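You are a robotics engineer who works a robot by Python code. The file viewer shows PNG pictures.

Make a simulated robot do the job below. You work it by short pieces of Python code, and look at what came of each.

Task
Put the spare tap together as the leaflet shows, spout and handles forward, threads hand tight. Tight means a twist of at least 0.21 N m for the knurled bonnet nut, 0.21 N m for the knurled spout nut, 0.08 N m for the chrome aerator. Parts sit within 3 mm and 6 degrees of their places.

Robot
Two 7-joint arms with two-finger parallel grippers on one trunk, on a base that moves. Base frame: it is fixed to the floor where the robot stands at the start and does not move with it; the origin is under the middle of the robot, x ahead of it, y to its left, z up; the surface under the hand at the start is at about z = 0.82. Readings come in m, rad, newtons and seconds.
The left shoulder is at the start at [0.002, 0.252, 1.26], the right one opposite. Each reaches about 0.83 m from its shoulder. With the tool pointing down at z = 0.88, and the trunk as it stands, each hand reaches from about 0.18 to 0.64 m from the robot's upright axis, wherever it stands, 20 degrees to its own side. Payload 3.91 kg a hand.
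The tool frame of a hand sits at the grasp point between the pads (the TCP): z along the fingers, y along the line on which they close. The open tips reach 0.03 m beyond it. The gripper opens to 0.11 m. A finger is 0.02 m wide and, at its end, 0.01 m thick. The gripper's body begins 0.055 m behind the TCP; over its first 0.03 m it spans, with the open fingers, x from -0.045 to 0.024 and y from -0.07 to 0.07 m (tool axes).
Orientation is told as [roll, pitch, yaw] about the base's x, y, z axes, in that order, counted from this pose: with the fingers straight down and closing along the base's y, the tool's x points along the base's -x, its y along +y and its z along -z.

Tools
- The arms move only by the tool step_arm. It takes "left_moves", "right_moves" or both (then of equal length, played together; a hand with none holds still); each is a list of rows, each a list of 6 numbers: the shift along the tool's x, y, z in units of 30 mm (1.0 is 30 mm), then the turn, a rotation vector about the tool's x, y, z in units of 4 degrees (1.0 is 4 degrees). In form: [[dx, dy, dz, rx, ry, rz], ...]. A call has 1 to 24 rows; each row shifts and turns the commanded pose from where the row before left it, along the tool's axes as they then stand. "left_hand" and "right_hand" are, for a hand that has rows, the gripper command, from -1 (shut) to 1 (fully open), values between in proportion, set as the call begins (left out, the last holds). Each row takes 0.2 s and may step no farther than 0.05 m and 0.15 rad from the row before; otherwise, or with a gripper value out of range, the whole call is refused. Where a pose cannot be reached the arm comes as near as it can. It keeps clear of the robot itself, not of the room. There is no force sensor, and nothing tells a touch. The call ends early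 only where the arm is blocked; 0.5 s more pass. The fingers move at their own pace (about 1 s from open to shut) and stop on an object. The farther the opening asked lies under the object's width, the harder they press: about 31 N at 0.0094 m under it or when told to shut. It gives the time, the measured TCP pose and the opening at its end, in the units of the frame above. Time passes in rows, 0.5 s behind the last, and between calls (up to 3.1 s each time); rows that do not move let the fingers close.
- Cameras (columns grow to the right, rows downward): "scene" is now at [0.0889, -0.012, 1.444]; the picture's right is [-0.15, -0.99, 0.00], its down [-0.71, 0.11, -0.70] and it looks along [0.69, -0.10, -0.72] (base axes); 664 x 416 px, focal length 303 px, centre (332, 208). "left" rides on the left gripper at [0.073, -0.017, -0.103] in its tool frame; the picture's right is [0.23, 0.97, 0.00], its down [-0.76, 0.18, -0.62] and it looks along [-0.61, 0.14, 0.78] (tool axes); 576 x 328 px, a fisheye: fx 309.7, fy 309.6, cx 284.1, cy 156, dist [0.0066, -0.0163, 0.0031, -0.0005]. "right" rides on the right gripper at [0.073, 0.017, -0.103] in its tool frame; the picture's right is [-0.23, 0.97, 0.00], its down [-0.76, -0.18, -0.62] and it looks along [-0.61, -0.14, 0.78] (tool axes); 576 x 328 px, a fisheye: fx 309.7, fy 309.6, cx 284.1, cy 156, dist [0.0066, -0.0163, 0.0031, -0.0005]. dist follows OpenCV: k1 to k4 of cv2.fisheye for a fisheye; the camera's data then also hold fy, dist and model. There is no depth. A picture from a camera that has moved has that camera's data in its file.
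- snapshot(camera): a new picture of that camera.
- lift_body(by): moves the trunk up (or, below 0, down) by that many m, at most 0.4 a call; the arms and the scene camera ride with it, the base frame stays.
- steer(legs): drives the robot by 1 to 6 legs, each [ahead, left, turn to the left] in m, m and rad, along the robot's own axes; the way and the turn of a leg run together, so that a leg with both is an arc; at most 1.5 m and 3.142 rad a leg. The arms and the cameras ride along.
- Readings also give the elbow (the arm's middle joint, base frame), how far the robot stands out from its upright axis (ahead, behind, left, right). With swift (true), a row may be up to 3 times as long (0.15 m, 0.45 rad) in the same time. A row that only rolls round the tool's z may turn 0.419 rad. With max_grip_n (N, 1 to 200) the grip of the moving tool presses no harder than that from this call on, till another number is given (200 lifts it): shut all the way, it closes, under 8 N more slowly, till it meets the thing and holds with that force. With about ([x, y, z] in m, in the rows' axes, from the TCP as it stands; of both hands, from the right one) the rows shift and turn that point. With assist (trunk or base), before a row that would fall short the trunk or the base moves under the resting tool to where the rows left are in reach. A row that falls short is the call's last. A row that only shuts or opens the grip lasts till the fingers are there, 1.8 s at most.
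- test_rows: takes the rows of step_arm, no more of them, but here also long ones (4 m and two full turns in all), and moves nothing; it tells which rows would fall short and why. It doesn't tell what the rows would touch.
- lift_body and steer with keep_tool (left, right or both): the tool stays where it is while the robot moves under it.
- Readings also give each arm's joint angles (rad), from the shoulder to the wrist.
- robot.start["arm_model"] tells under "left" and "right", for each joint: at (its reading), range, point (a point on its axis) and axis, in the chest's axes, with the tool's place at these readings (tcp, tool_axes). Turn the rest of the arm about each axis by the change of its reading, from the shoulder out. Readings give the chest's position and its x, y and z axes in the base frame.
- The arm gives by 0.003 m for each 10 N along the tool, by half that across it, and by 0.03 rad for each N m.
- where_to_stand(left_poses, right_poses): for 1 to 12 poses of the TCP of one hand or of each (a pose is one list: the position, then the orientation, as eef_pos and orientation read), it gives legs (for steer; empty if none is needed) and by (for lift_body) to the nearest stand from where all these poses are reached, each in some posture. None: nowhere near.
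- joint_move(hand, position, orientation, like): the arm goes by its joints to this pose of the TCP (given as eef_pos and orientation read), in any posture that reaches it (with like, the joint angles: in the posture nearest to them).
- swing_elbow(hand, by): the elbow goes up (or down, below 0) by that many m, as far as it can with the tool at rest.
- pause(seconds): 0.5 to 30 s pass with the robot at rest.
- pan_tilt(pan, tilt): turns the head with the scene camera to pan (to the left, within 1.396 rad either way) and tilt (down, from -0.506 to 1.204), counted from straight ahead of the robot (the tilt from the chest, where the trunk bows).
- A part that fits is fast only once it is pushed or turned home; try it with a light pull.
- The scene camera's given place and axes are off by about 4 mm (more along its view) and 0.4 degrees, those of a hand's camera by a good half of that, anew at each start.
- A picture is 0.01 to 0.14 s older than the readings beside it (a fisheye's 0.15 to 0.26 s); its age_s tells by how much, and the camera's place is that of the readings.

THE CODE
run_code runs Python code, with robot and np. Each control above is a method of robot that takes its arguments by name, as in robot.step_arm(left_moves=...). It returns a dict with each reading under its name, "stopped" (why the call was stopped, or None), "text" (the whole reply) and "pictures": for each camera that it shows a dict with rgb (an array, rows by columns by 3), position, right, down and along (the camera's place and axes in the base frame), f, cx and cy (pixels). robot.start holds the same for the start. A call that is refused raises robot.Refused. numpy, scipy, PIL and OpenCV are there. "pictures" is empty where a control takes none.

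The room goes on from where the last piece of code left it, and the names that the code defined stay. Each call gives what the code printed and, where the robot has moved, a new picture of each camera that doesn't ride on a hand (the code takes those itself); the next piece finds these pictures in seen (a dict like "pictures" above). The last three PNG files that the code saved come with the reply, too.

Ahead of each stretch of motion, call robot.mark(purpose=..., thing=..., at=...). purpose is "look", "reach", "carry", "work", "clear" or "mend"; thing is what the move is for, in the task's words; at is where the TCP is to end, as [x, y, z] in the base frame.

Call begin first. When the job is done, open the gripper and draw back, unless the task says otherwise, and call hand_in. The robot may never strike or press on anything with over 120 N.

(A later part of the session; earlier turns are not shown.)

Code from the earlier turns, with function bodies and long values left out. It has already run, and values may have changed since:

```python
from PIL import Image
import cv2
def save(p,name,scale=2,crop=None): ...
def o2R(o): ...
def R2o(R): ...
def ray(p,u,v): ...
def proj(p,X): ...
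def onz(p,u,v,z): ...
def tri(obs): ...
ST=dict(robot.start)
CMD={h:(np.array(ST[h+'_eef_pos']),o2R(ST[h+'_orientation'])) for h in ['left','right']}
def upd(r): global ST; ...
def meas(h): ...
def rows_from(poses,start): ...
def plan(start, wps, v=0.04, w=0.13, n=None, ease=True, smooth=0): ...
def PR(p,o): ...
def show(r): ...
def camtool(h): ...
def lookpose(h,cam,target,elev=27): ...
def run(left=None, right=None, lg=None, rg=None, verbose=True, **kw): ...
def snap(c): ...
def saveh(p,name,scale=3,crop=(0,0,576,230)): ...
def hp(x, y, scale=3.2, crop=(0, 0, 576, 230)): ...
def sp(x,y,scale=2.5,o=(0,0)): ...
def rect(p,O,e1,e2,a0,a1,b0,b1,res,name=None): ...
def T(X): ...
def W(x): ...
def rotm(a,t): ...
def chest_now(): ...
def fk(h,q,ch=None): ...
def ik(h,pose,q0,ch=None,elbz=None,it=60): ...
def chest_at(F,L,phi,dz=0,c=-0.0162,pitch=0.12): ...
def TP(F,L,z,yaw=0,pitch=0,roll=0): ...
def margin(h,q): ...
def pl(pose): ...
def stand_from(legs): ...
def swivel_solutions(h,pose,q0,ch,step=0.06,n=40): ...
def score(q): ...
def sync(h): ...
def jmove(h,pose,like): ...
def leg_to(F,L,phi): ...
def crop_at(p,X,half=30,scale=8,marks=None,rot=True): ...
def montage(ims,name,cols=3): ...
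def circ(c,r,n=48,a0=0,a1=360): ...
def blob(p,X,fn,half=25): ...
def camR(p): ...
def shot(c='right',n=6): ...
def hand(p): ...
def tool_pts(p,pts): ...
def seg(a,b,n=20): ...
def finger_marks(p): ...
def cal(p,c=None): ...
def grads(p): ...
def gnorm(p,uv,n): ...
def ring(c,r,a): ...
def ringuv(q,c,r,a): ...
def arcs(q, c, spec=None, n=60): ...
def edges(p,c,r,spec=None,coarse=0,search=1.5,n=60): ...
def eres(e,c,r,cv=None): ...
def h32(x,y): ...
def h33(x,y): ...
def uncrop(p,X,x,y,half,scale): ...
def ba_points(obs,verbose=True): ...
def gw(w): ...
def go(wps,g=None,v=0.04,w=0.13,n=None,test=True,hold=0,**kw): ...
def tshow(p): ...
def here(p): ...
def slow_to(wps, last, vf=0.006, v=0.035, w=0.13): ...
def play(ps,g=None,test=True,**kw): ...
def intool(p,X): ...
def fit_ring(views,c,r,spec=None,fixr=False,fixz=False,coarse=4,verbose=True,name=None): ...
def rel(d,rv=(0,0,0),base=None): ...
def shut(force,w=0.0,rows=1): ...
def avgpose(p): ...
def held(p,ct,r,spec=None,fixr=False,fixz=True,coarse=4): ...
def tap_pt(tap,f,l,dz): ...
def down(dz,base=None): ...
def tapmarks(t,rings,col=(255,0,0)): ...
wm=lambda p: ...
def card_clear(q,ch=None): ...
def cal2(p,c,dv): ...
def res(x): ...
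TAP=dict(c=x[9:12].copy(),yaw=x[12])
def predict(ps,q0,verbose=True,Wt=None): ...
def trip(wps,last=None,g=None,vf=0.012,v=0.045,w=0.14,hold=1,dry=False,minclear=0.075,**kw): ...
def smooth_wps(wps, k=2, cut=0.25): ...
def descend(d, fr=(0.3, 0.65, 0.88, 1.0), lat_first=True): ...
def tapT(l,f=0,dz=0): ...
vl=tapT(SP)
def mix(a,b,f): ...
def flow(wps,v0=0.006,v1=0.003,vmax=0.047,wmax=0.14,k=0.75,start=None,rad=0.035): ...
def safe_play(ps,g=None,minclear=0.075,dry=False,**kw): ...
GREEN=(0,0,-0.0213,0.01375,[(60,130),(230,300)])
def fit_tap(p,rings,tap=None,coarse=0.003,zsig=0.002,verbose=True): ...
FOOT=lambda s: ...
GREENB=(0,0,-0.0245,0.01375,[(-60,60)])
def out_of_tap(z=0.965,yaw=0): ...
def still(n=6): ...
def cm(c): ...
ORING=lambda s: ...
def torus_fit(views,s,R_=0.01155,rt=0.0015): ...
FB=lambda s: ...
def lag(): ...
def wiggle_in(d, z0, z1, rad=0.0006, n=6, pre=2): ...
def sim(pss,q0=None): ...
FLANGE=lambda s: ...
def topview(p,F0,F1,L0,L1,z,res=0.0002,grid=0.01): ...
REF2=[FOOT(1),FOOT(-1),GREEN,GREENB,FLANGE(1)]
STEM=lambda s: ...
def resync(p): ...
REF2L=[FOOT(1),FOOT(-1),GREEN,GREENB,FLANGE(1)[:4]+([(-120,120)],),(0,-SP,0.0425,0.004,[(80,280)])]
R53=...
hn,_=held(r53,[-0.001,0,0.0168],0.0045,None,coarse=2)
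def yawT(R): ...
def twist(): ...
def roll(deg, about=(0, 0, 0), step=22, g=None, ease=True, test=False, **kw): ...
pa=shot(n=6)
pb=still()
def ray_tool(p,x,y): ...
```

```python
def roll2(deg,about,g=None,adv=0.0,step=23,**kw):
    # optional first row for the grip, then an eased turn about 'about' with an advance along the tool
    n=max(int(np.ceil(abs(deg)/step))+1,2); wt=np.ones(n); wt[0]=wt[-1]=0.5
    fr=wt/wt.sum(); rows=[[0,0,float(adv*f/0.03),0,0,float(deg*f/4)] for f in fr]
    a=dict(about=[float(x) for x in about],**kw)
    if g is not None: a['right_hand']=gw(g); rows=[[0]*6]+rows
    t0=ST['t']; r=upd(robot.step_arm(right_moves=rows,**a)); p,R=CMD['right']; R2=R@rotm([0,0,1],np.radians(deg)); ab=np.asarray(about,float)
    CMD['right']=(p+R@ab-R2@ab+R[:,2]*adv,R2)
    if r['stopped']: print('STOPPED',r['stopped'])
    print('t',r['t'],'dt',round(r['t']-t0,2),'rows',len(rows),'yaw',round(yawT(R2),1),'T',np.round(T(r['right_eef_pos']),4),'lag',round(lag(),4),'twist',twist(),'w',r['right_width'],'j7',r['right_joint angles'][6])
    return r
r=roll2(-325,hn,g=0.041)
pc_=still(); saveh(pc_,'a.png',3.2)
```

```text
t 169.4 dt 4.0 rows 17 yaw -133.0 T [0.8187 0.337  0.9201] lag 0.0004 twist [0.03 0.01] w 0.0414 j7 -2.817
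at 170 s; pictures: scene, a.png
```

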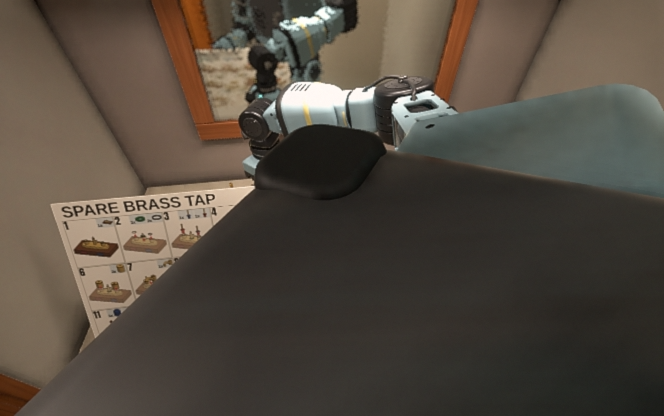

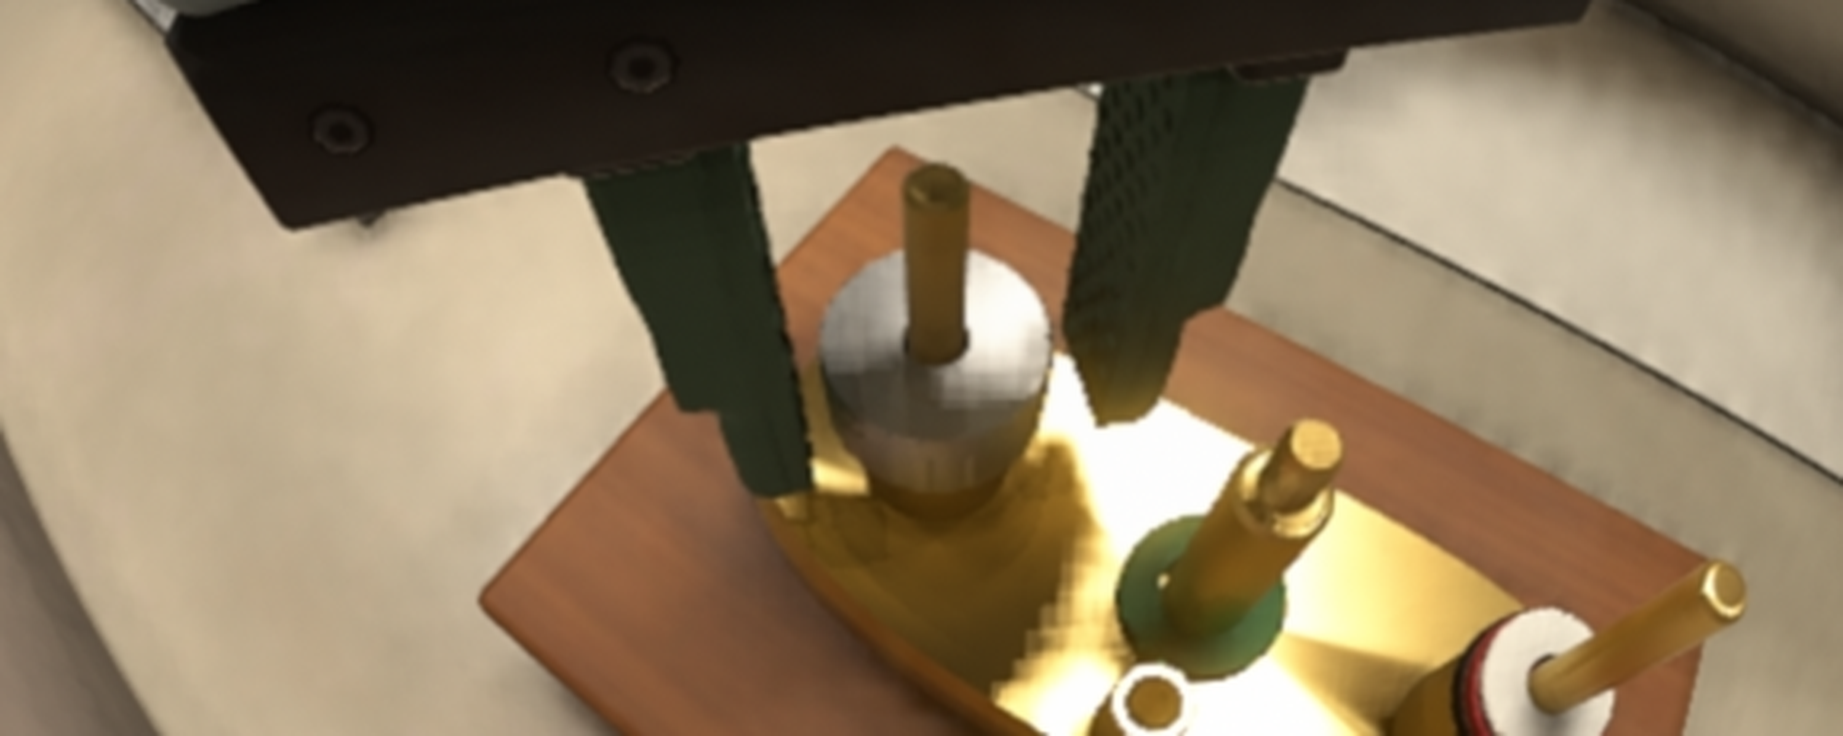

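```python
def at_z(p,x,y,zt):
    a,d=ray_tool(p,x,y); s=(zt-a[2])/d[2]; return a+s*d
print(at_z(pc_,935,343,0.0135), at_z(pc_,935,186,-0.018))
```

```text
[-0.0007  0.0014  0.0135] [-0.0019  0.0012 -0.018 ]
at 170 s; pictures: none, as the robot has not moved
```

```python
def roll2(deg,about,g=None,adv=0.0,step=23,pre=None,holds=1,**kw):
    # optional first rows for the grip (and a small shift), then an eased turn about 'about' with an advance along the tool
    n=max(int(np.ceil(abs(deg)/step))+1,2); wt=np.ones(n); wt[0]=wt[-1]=0.5
    fr=wt/wt.sum(); rows=[[0,0,float(adv*f/0.03),0,0,float(deg*f/4)] for f in fr]
    a=dict(about=[float(x) for x in about],**kw); pre=np.zeros(3) if pre is None else np.asarray(pre,float)
    if g is not None: a['right_hand']=gw(g); rows=[[float(x/0.03) for x in pre]+[0,0,0]]+[[0]*6]*(holds-1)+rows
    else: assert not pre.any()
    t0=ST['t']; r=upd(robot.step_arm(right_moves=rows,**a)); p,R=CMD['right']; R2=R@rotm([0,0,1],np.radians(deg)); ab=np.asarray(about,float)
    CMD['right']=(p+R@pre+R@ab-R2@ab+R[:,2]*adv,R2)
    if r['stopped']: print('STOPPED',r['stopped'])
    print('t',r['t'],'dt',round(r['t']-t0,2),'rows',len(rows),'yaw',round(yawT(R2),1),'T',np.round(T(r['right_eef_pos']),4),'lag',round(lag(),4),'twist',twist(),'w',r['right_width'],'j7',r['right_joint angles'][6])
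    return r
hn=np.array([-0.001,0.0004,0.0135])
r=roll2(328,hn,g=0.0,adv=0.0014,pre=[0,0.0009,0],holds=2,max_grip_n=15)
pd_=still(); saveh(pd_,'a.png',3.2); print(twist())
```

```text
t 174.4 dt 4.5 rows 18 yaw -101.0 T [0.8173 0.3361 0.9205] lag 0.0013 twist [-0.09 -0.08] w 0.0316 j7 2.901
[-0.19 -0.23]
at 175 s; pictures: scene, a.png
```

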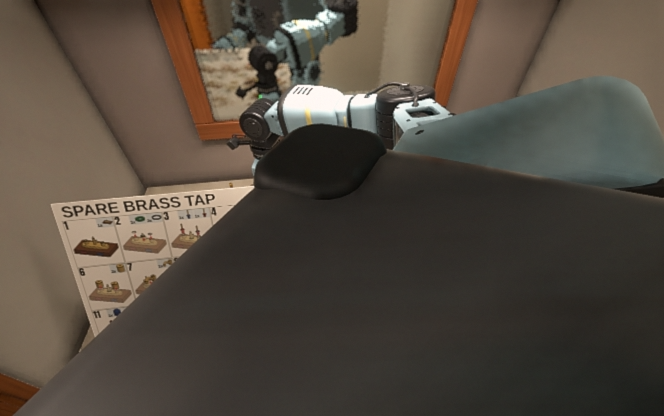

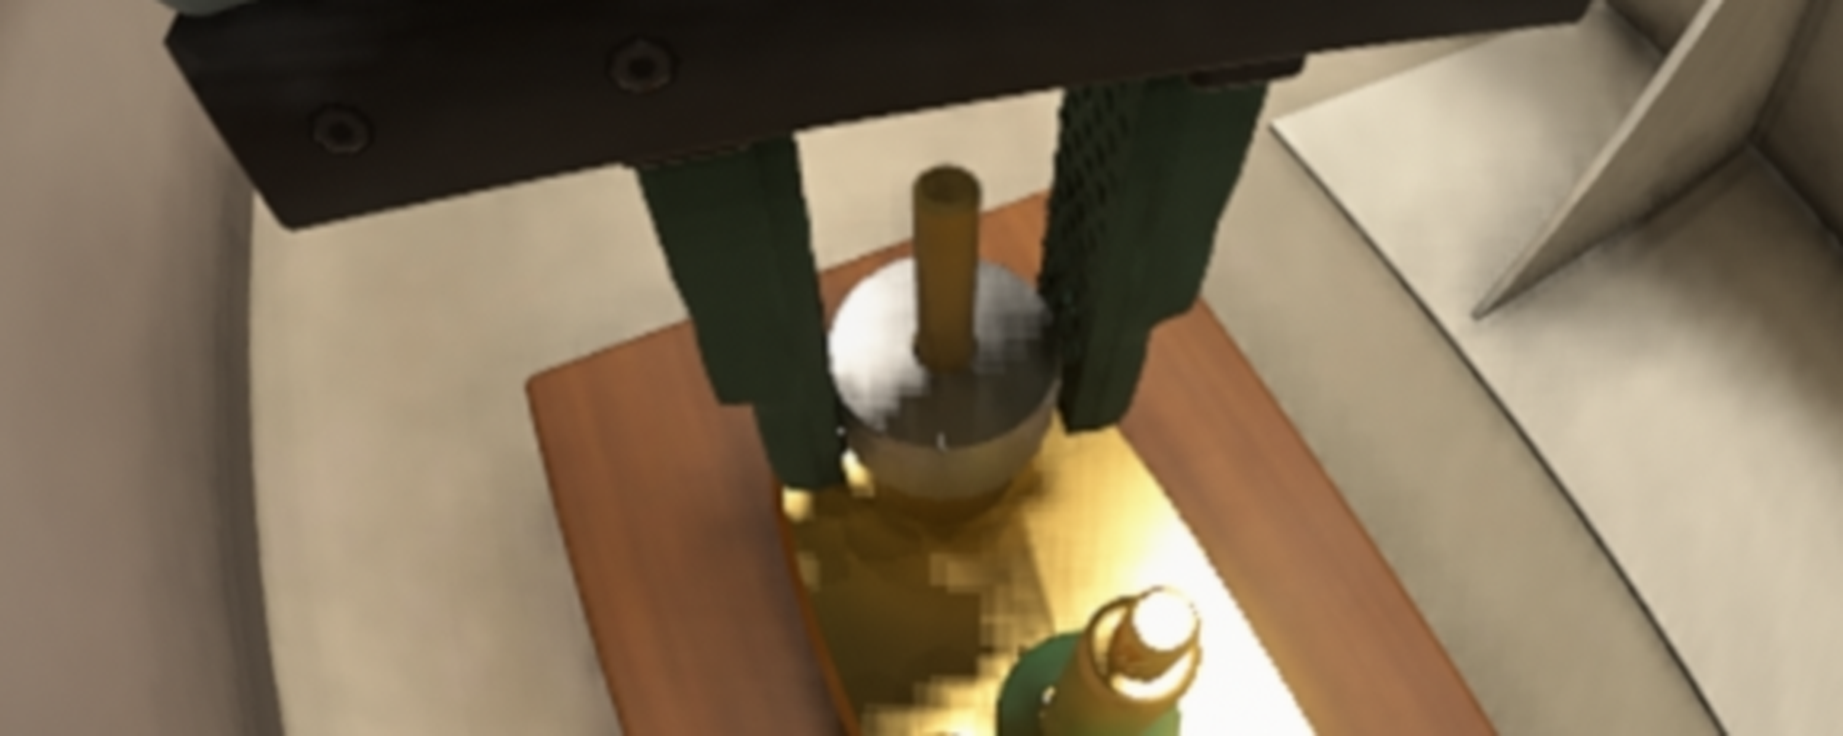

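```python
def nut_gap(p,zn=0.016,zs=-0.016,rn=0.0165,show=False):
    c,r=fit_ring([p],tool_pts(p,[-0.001,0.0005,zn]),rn,None,fixr=True,fixz=False,coarse=4,verbose=False); a=intool(p,c)
    best=None
    cs,rs=fit_ring([p],tool_pts(p,[a[0],a[1],zs]),0.0038,None,fixr=False,fixz=True,coarse=4,verbose=False)
    o=intool(p,np.array(cal(p)['position'])); b=intool(p,cs); d=b-o
    # point of that ray nearest to the nut's axis
    s=((a[:2]-o[:2])@d[:2])/(d[:2]@d[:2]); b2=o+s*d
    print('nut',np.round(a,4),'stem',np.round(b2,4),'rs',round(rs,4),'gap',round(a[2]-b2[2],4))
    return a,b2
for p_,zs in ((pa,-0.0135),(pb,-0.014),(pc_,-0.018),(pd_,-0.017)): nut_gap(p_,zs=zs)
```

```text
nut [-0.0032 -0.0003  0.0186] stem [-0.0031 -0.0004 -0.0129] rs 0.0035 gap 0.0315
nut [-0.0033 -0.0001  0.019 ] stem [-0.0033 -0.0002 -0.0127] rs 0.0039 gap 0.0317
nut [-0.0031  0.0006  0.016 ] stem [-0.0031  0.0008 -0.016 ] rs 0.0039 gap 0.032
nut [-0.0021 -0.0002  0.0167] stem [-0.0021 -0.0003 -0.0165] rs 0.0039 gap 0.0333
at 175 s; pictures: none, as the robot has not moved
```

```python
hn=np.array([-0.001,0.0004,0.0155])
r=roll2(-328,hn,g=0.041)
r=roll2(328,hn,g=0.0,adv=0.0014,holds=2,max_grip_n=15)
pe_=still(); saveh(pe_,'a.png',3.2); print(twist()); nut_gap(pe_,zs=-0.018)
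```

```text
t 179.0 dt 4.1 rows 17 yaw -133.0 T [0.8201 0.3373 0.9206] lag 0.0019 twist [0.1  0.09] w 0.0404 j7 -2.817
t 183.5 dt 4.5 rows 18 yaw -101.0 T [0.8178 0.3384 0.9204] lag 0.0026 twist [-0.09 -0.05] w 0.0317 j7 2.902
[-0.09 -0.05]
nut [-0.0035 -0.0002  0.0176] stem [-0.0035 -0.0003 -0.017 ] rs 0.0039 gap 0.0346
at 184 s; pictures: scene, a.png
```

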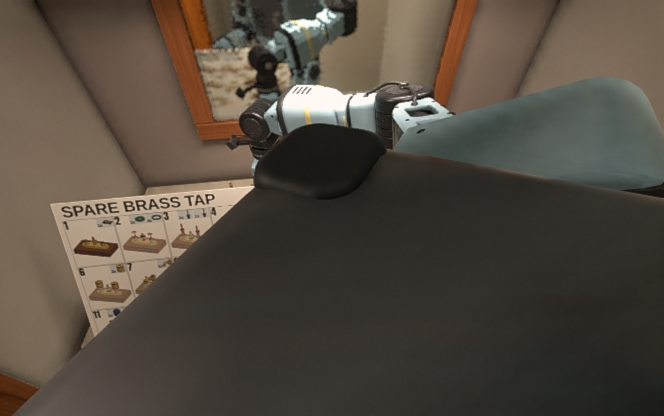

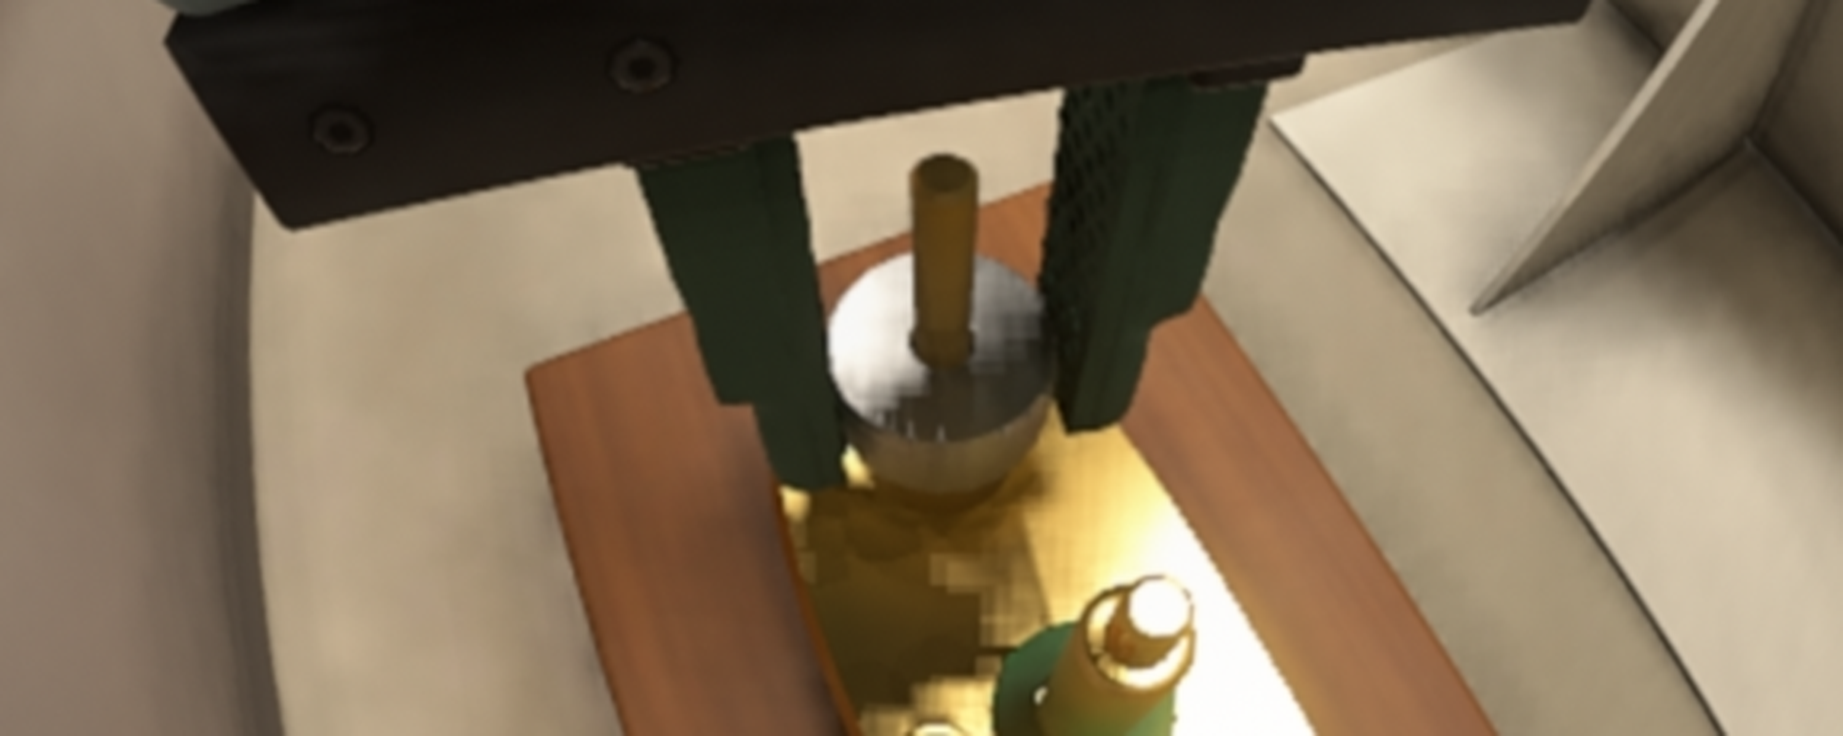

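```python
r=roll2(-328,hn,g=0.041)
r=roll2(328,hn,g=0.0,adv=0.0010,holds=2,max_grip_n=15)
pf_=still(); saveh(pf_,'a.png',3.2); print(twist()); nut_gap(pf_,zs=-0.018)
```

```text
t 187.9 dt 3.9 rows 17 yaw -133.0 T [0.8184 0.3361 0.9196] lag 0.0021 twist [0.03 0.09] w 0.0406 j7 -2.819
t 192.4 dt 4.5 rows 18 yaw -101.0 T [0.8184 0.3366 0.9178] lag 0.0015 twist [0.11 0.07] w 0.0327 j7 2.894
[0.08 0.07]
nut [-0.0023 -0.0002  0.0155] stem [-0.0022 -0.0002 -0.0192] rs 0.004 gap 0.0348
at 193 s; pictures: scene, a.png
```

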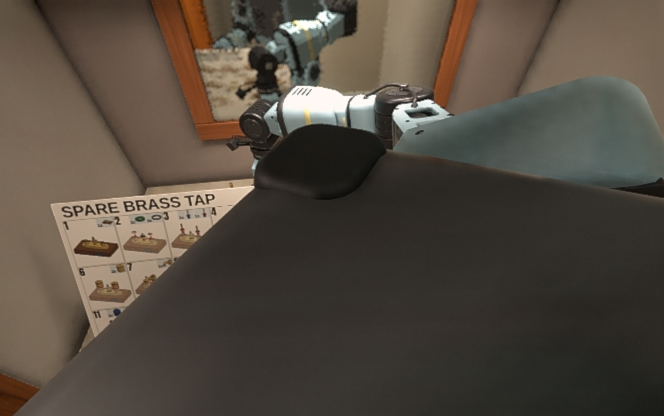

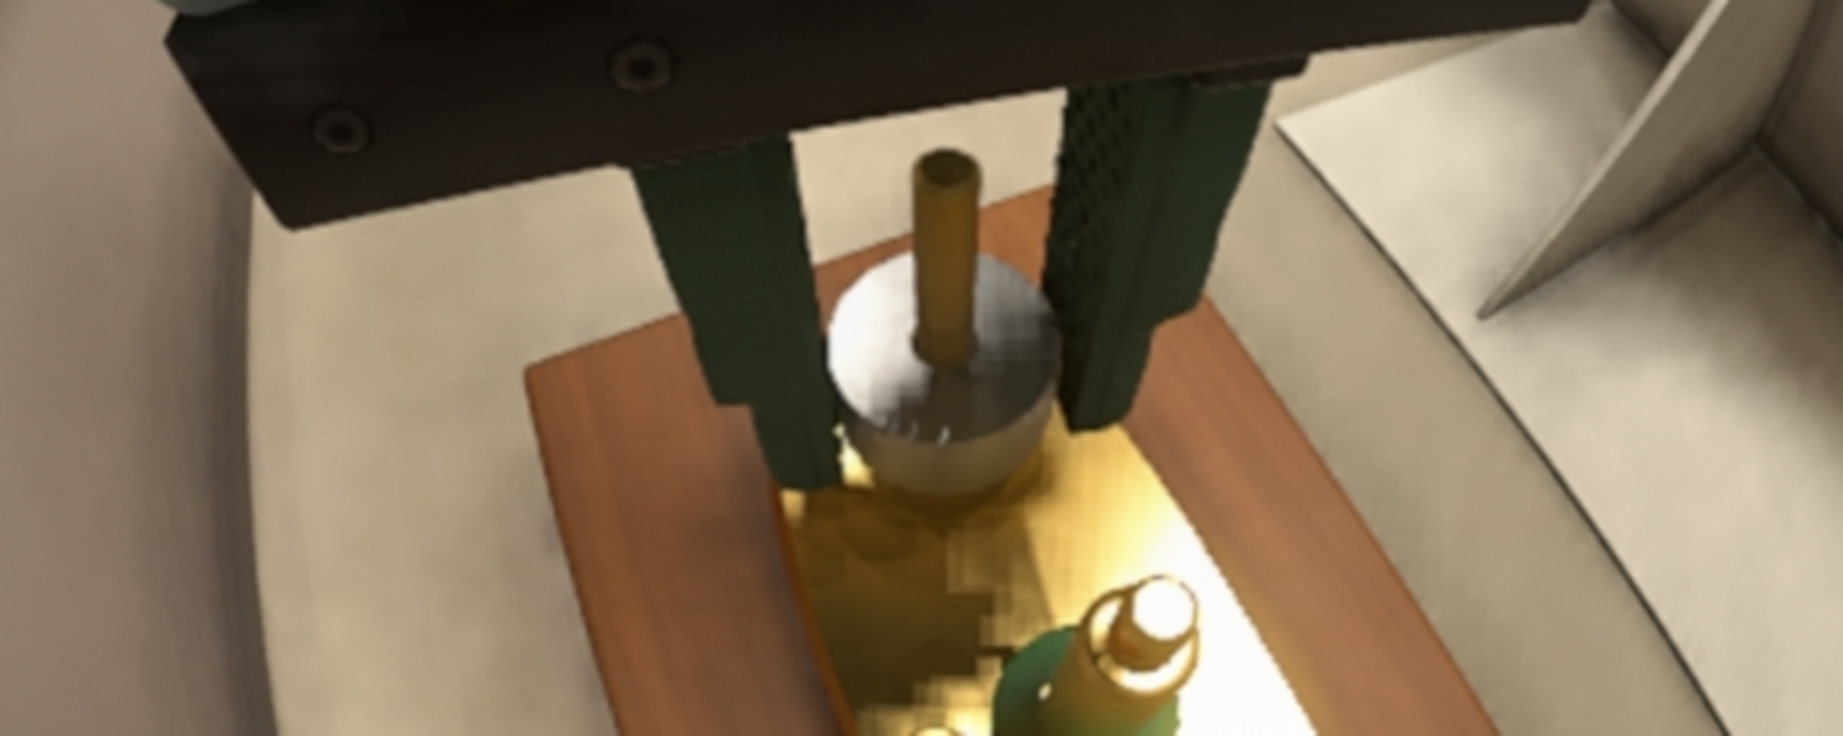

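```python
r=roll2(6.5,hn,g=0.0,holds=2,max_grip_n=200)
print(ST['right_joint angles'], ST['right_orientation'])
```

```text
t 194.0 dt 1.0 rows 4 yaw -107.5 T [0.8176 0.3384 0.9173] lag 0.0011 twist [0.09 0.12] w 0.0321 j7 3.004
[1.107, 1.134, -1.199, 1.332, 1.382, -1.36, 3.004] [-0.004, -0.002, -2.079]
at 194 s; pictures: scene
```

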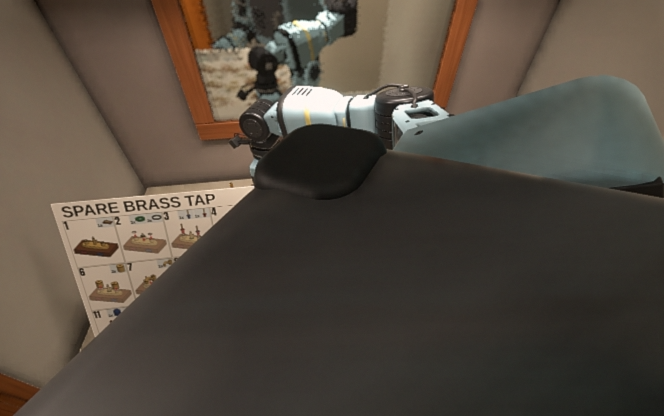

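```python
r=roll2(-160,hn,g=0.041,holds=2)
r=roll2(60,hn,g=0.0,holds=3,max_grip_n=200)
pg_=still(); saveh(pg_,'a.png',3.2); print(twist()); nut_gap(pg_,zs=-0.019)
```

```text
t 196.7 dt 2.7 rows 10 yaw 52.5 T [0.8192 0.335  0.9164] lag 0.0005 twist [0.01 0.02] w 0.0412 j7 0.22
t 198.8 dt 2.1 rows 7 yaw -7.5 T [0.8181 0.337  0.9168] lag 0.0009 twist [0.32 0.37] w 0.0317 j7 1.258
[0.18 0.15]
nut [-0.001  -0.0002  0.0146] stem [-0.001  -0.0001 -0.0198] rs 0.004 gap 0.0345
at 199 s; pictures: scene, a.png
```

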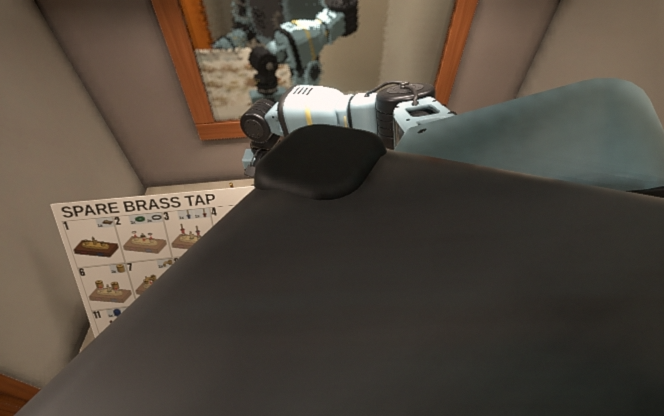

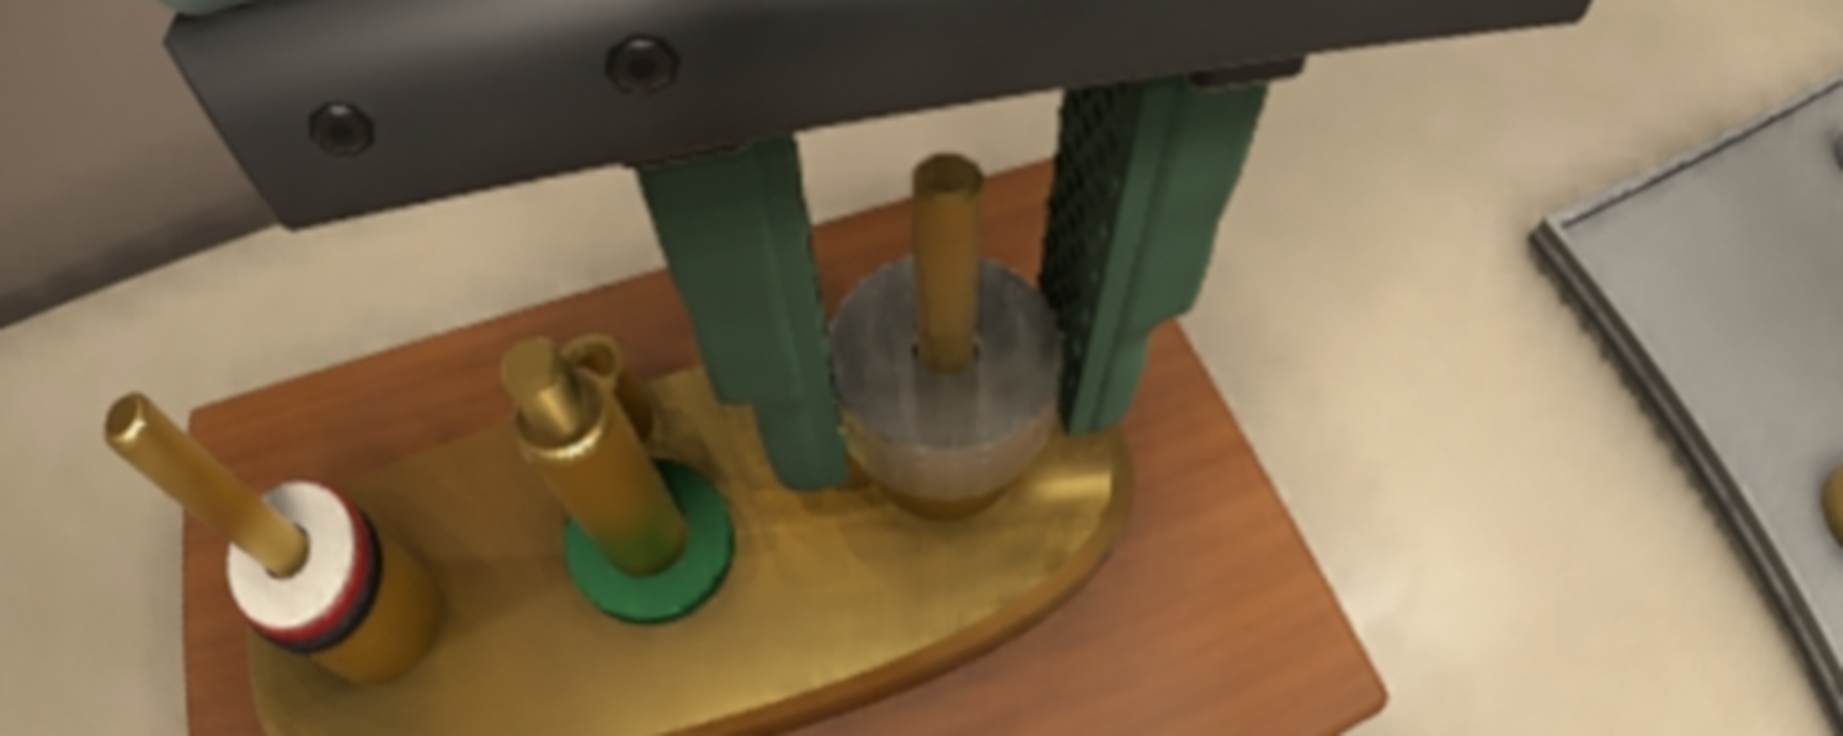

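```python
print(TAP, T(TAP['c']), np.degrees(TAP['yaw'])); print(REF2, REF2L, R53)
for nm in ['FOOT','FLANGE','STEM','ORING']: print(nm, globals()[nm](1))
print(GREEN,GREENB)
```

```text
{'c': array([0.8792, 0.2134, 0.894 ]), 'yaw': np.float64(0.011521146158628297)} [0.8171 0.3885 0.894 ] 0.6601130500427623
[(0, 0.051, -0.0245, 0.0122, [(-65, 65)]), (0, -0.051, -0.0245, 0.0122, [(-65, 65)]), (0, 0, -0.0213, 0.01375, [(60, 130), (230, 300)]), (0, 0, -0.0245, 0.01375, [(-60, 60)]), (0, 0.051, 0.002, 0.0125, [(70, 150), (210, 290)])] [(0, 0.051, -0.0245, 0.0122, [(-65, 65)]), (0, -0.051, -0.0245, 0.0122, [(-65, 65)]), (0, 0, -0.0213, 0.01375, [(60, 130), (230, 300)]), (0, 0, -0.0245, 0.01375, [(-60, 60)]), (0, 0.051, 0.002, 0.0125, [(-120, 120)]), (0, -0.051, 0.0425, 0.004, [(80, 280)])] [(0, 0.051, 0.0425, 0.004, [(80, 280)]), (0, 0, -0.0213, 0.01375, [(60, 130), (230, 300)]), (0, -0.051, -0.001, 0.0134, [(-60, 60)]), (0, -0.051, -0.0245, 0.0122, [(-65, 65)]), (0, 0, 0.0322, 0.0036, [(100, 260)])]
FOOT (0, 0.051, -0.0245, 0.0122, [(-65, 65)])
FLANGE (0, 0.051, 0.002, 0.0125, [(70, 150), (210, 290)])
STEM (0, 0.051, 0.0425, 0.004, None)
ORING (0, 0.051, -0.001, 0.0134, [(90, 270)])
(0, 0, -0.0213, 0.01375, [(60, 130), (230, 300)]) (0, 0, -0.0245, 0.01375, [(-60, 60)])
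at 199 s; pictures: none, as the robot has not moved
```

```python
def overlay(p,marks,name,sc=3.2):
    q=cal(p); im=Image.fromarray(p['rgb']).resize((int(576*sc),int(328*sc)),Image.BICUBIC); a=np.array(im)
    for m,col in marks:
        uv=(proj(q,m).reshape(-1,2)+0.5)*sc-0.5
        for x,y in uv:
            if np.isfinite(x) and abs(x)<1e4 and abs(y)<1e4: cv2.circle(a,(int(round(x)),int(round(y))),1,col,-1)
    Image.fromarray(a[::-1,::-1]).save(name)
RG=[FOOT(1),GREEN,GREENB,FLANGE(1),STEM(1),STEM(-1),(0,0,0.0322,0.0036,[(100,260)])]
t1=fit_tap(pg_,RG)
overlay(pg_,tapmarks(TAP,RG)+tapmarks(t1,RG,(0,255,255)),'a.png')
```

```text
tap T [0.8173 0.3877 0.8949] yaw 0.48 rms [(0.77, 15), (0.7, 20), (1.03, 15), (0.64, 19), (0.63, 41), (0.45, 60), (0.69, 25)]
at 199 s; pictures: a.png
```

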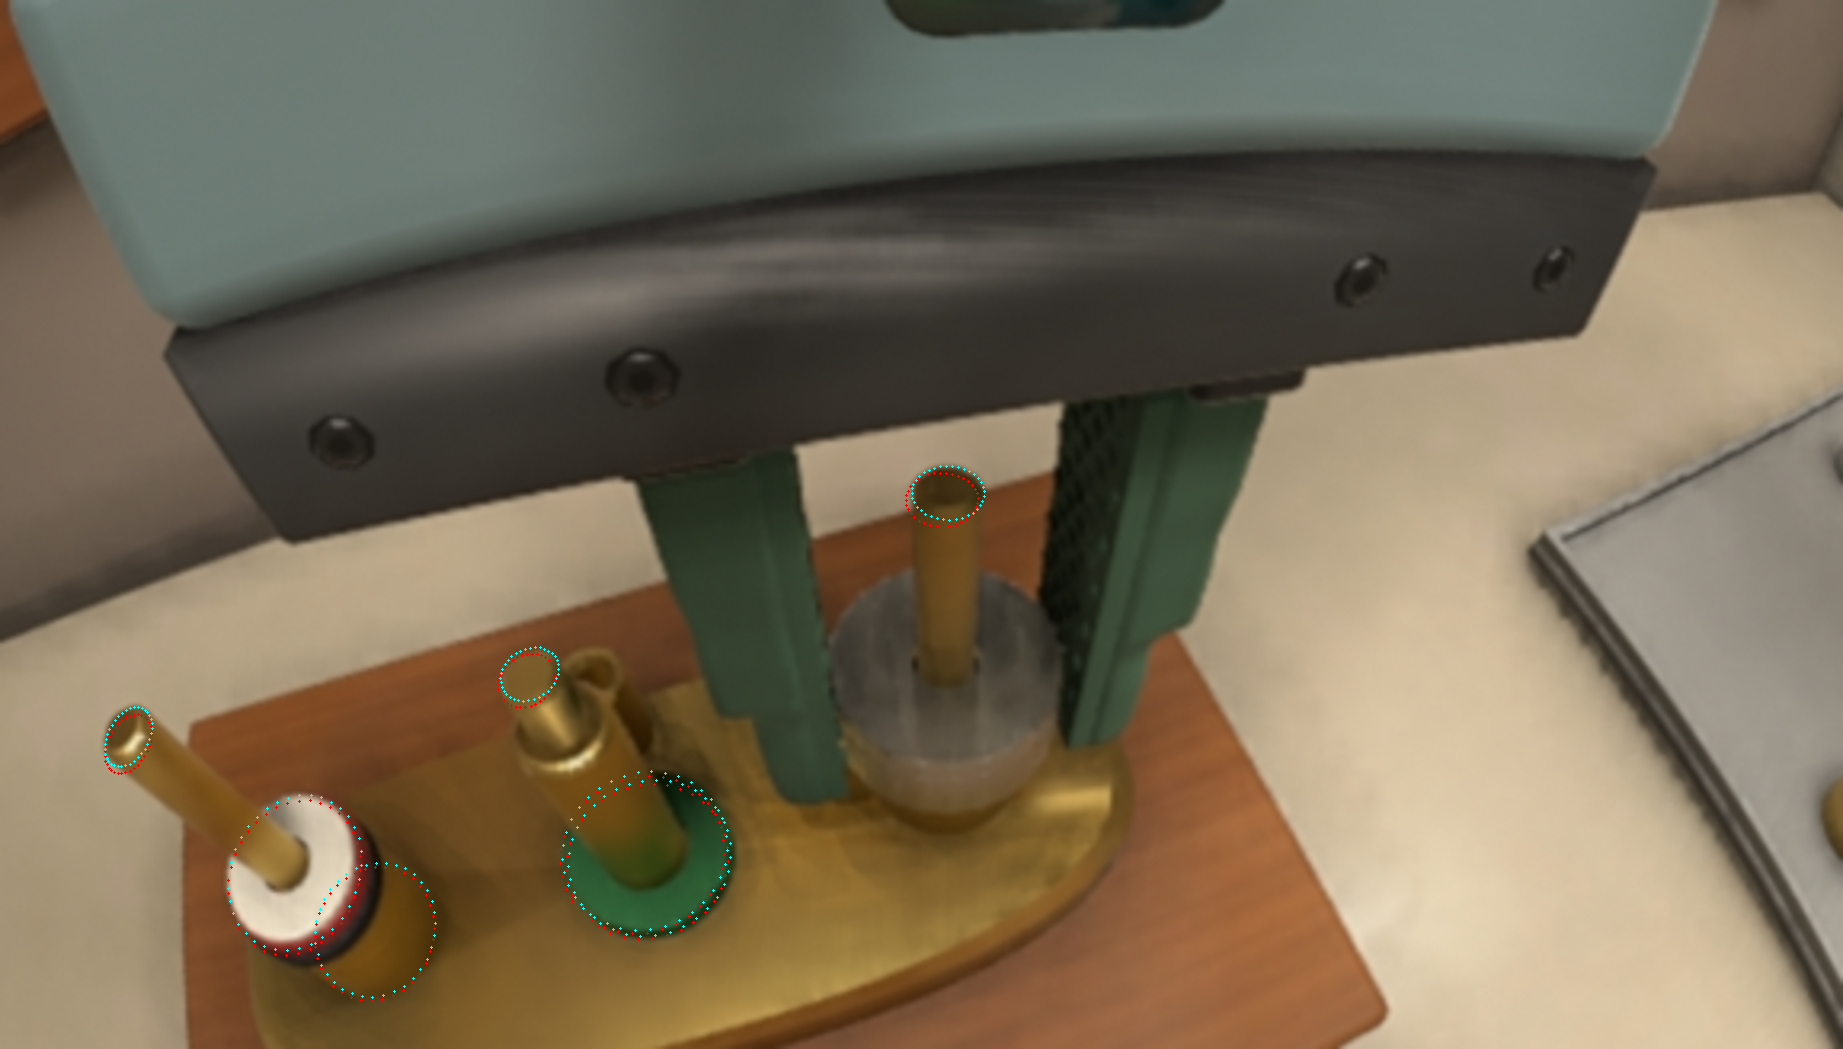

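```python
r=roll2(30,hn)
print(ST['right_joint angles'], ST['right_orientation'])
robot.mark(purpose='clear',thing='knurled bonnet nut',at=[float(x) for x in CMD['right'][0]])
r=play([CMD['right']],g=0.043,test=False)
print(twist(),ST['right_joint angles'], ST['right_orientation'])
```

```text
t 200.3 dt 1.0 rows 3 yaw -37.5 T [0.817  0.3371 0.9177] lag 0.0012 twist [0.54 0.59] w 0.0316 j7 1.778
[1.115, 1.14, -1.213, 1.344, 1.381, -1.354, 1.778] [-0.004, -0.003, -0.844]
t 200.8 T [0.8172 0.3376 0.918 ] w 0.0434 q [ 1.12  1.14 -1.21  1.34  1.38 -1.36  1.79] elbT [0.666 0.079 1.179]
[0.1  0.12] [1.115, 1.14, -1.211, 1.344, 1.381, -1.356, 1.792] [-0.004, 0.001, -0.857]
at 201 s; pictures: scene
```

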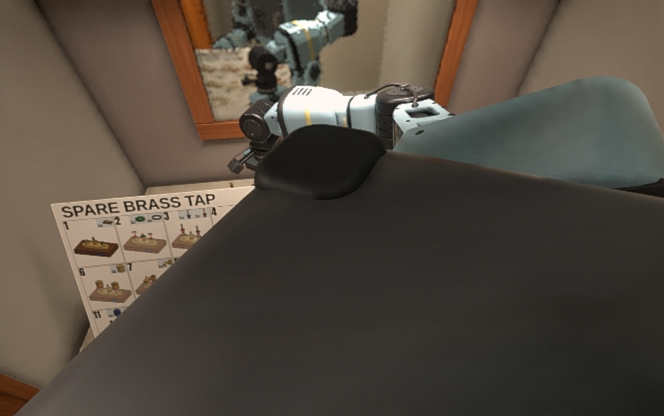

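```python
c=T(CMD['right'][0]); print(c)
for yw in (10,):
    ps=flow([TP(c[0],c[1],0.990,-30),TP(0.80,0.18,0.978,-12),TP(0.795,-0.044,0.925,yw),TP(0.795,-0.044,0.895,yw)])+[TP(0.795,-0.044,0.895,yw)]
    safe_play(ps,dry=True)
    print(robot.test_rows(right_moves=rows_from(ps[:24],CMD['right']))['text'])
```

```text
[0.8172 0.3367 0.9162]
end q [ 0.99  1.86 -1.75  1.49  1.93 -0.76  0.23] elb [ 0.582 -0.106  1.3  ] min clear 0.123 at row 0 max j2 1.91 min margin [1.79 0.66 0.82 0.8  0.93 0.55 1.22] err 0.0
rows 15
every row is in reach
at 201 s; pictures: scene
```

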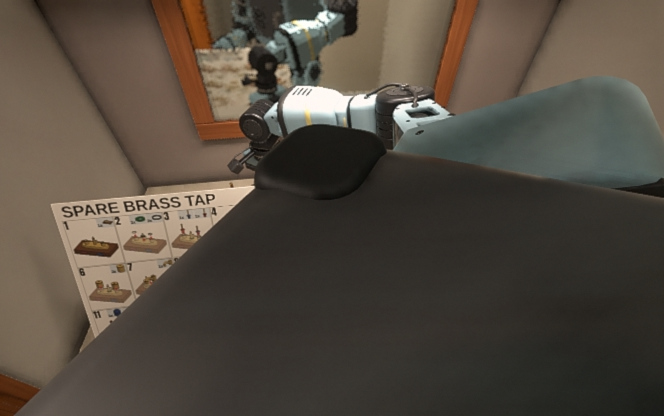

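```python
robot.mark(purpose='reach',thing='second knurled bonnet nut',at=[float(x) for x in W([0.795,-0.044,0.86])])
safe_play(ps,g=0.045)
r60=still(); saveh(r60,'a.png',3.2)
c,r_=fit_ring([r60],W([0.795,-0.044,0.842]),0.0165,None,fixr=True,fixz=True,coarse=5); print(intool(r60,c))
```

```text
end q [ 0.99  1.86 -1.75  1.49  1.93 -0.76  0.23] elb [ 0.582 -0.106  1.3  ] min clear 0.123 at row 0 max j2 1.91 min margin [1.79 0.66 0.82 0.8  0.93 0.55 1.22] err 0.0
rows 15
t 203.9 T [ 0.7934 -0.0435  0.896 ] w 0.0454 q [ 1.01  1.87 -1.76  1.49  1.93 -0.77  0.24] elbT [ 0.581 -0.107  1.3  ]
ring T [ 0.7989 -0.0432  0.842 ] r 0.0165 rms [(0.58, 57)]
[-0.0045 -0.0015  0.0529]
at 204 s; pictures: scene, a.png
```

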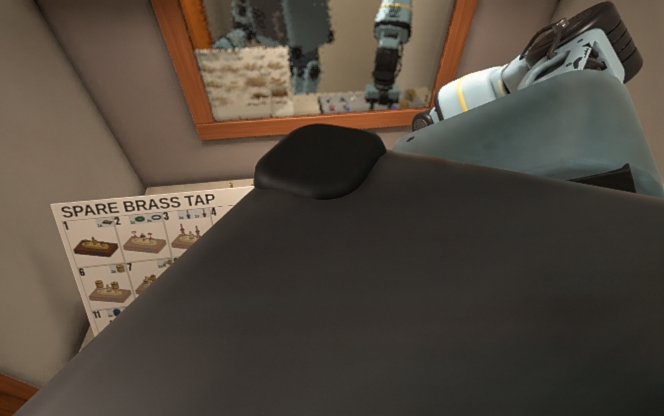

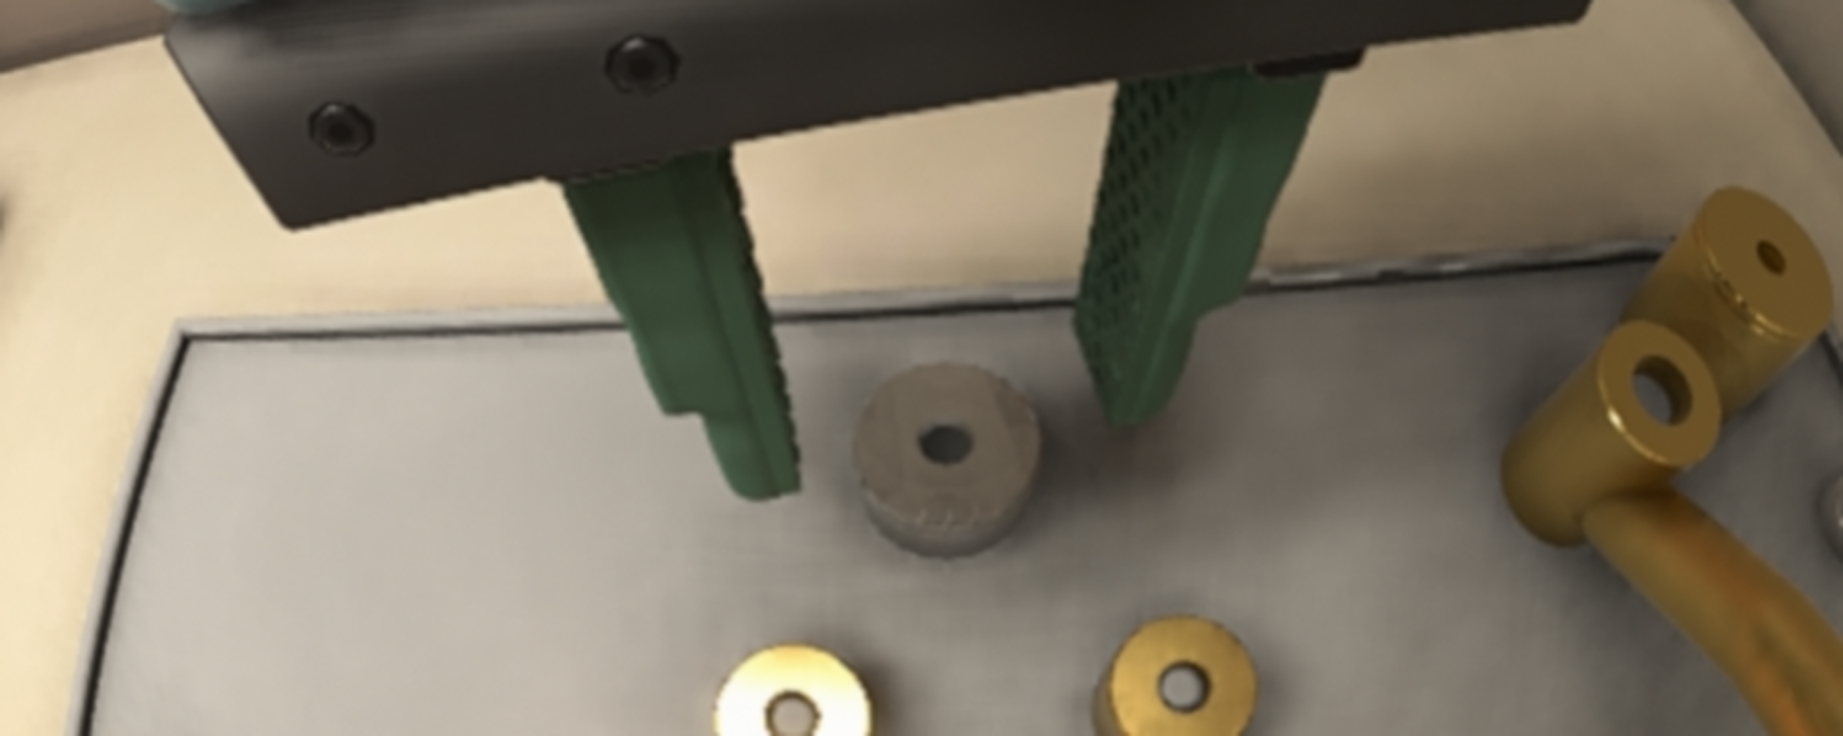

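```python
ps=descend([-0.0037,-0.0019,0.0362]); play(ps+[ps[-1]]); shut(15)
r61=still(); saveh(r61,'a.png',3.2); print(lag())
held(r61,[-0.001,0.0004,0.0168],0.0165,fixr=True); held(r61,[-0.001,0.0004,0.0168],0.0165,fixr=True,fixz=False); held(r61,[-0.001,0.0004,0.0168],0.0045,coarse=2)
```

```text
t 205.5 T [ 0.7979 -0.0443  0.8596] w 0.0454 q [ 1.01  1.78 -1.85  1.4   2.01 -0.69  0.18] elbT [ 0.595 -0.088  1.278]
t 206.5 T [ 0.7979 -0.0443  0.8598] w 0.0321 q [ 1.01  1.78 -1.85  1.4   2.01 -0.69  0.18] elbT [ 0.595 -0.088  1.278]
0.0008920178734743711
held [-0.0001 -0.0004  0.0168] r 0.0165
held [-0.0025 -0.0007  0.0199] r 0.0165
held [0.0004 0.0005 0.0168] r 0.00401
at 207 s; pictures: scene, a.png
```

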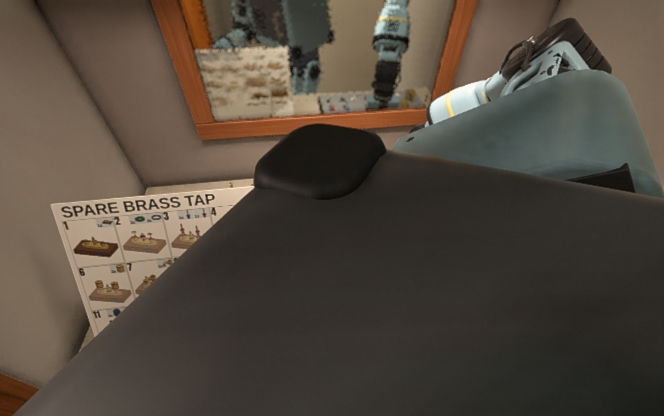

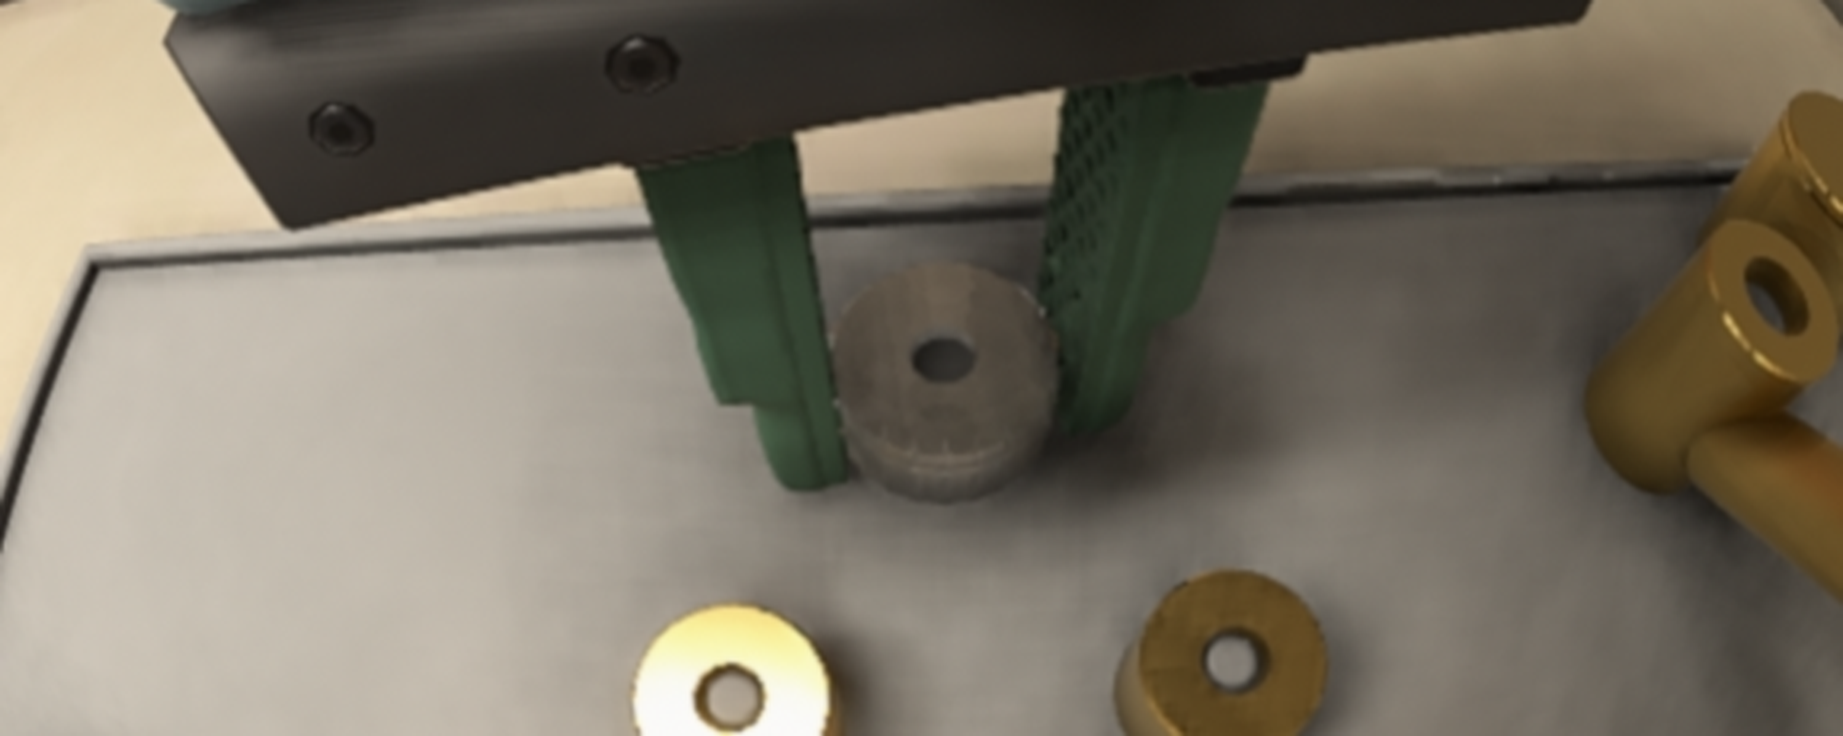

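```python
hn=np.array([0.0002,0.0003,0.0168])
def TPo(F,L,z,yaw,off,pitch=0,roll=0):
    # pose whose tool point off (x, y only) lies over (F, L)
    p,R=TP(F,L,z,yaw,pitch,roll); return (p-R@np.array([off[0],off[1],0.0]),R)
c=T(CMD['right'][0]); print(vl)
ps=flow([TP(c[0],c[1],0.93,16),TP(0.805,0.18,0.988,65),TPo(vl[0],vl[1],0.996,122,hn),TPo(vl[0],vl[1],0.964,125,hn)]); ps+=[ps[-1]]
safe_play(ps,dry=True)
print(robot.test_rows(right_moves=rows_from(ps[:24],CMD['right']))['text'])
print(np.array([T(p[0]) for p in ps]))
```

```text
[0.8165 0.4394 0.894 ]
end q [ 1.32  0.88 -1.25  1.11  1.35 -1.49 -1.02] elb [0.668 0.171 1.185] min clear 0.111 at row 18 max j2 1.9 min margin [1.63 0.67 0.74 0.82 0.88 0.47 1.98] err 0.0
rows 20
every row is in reach
[[ 0.799  -0.0452  0.8656]
 [ 0.799  -0.0452  0.8821]
 [ 0.7993 -0.0334  0.9177]
 [ 0.8001 -0.0013  0.9379]
 [ 0.8011  0.0344  0.9498]
 [ 0.8021  0.0708  0.9599]
 [ 0.8031  0.1075  0.969 ]
 [ 0.8042  0.1441  0.9774]
 [ 0.8053  0.1807  0.9842]
 [ 0.8068  0.2172  0.9878]
 [ 0.8083  0.2536  0.9898]
 [ 0.81    0.29    0.9914]
 [ 0.8116  0.3264  0.9925]
 [ 0.8132  0.3626  0.9931]
 [ 0.8148  0.3984  0.9929]
 [ 0.8162  0.4291  0.9879]
 [ 0.8167  0.4395  0.9756]
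 [ 0.8167  0.4398  0.9674]
 [ 0.8167  0.4398  0.964 ]
 [ 0.8167  0.4398  0.964 ]]
at 207 s; pictures: scene
```

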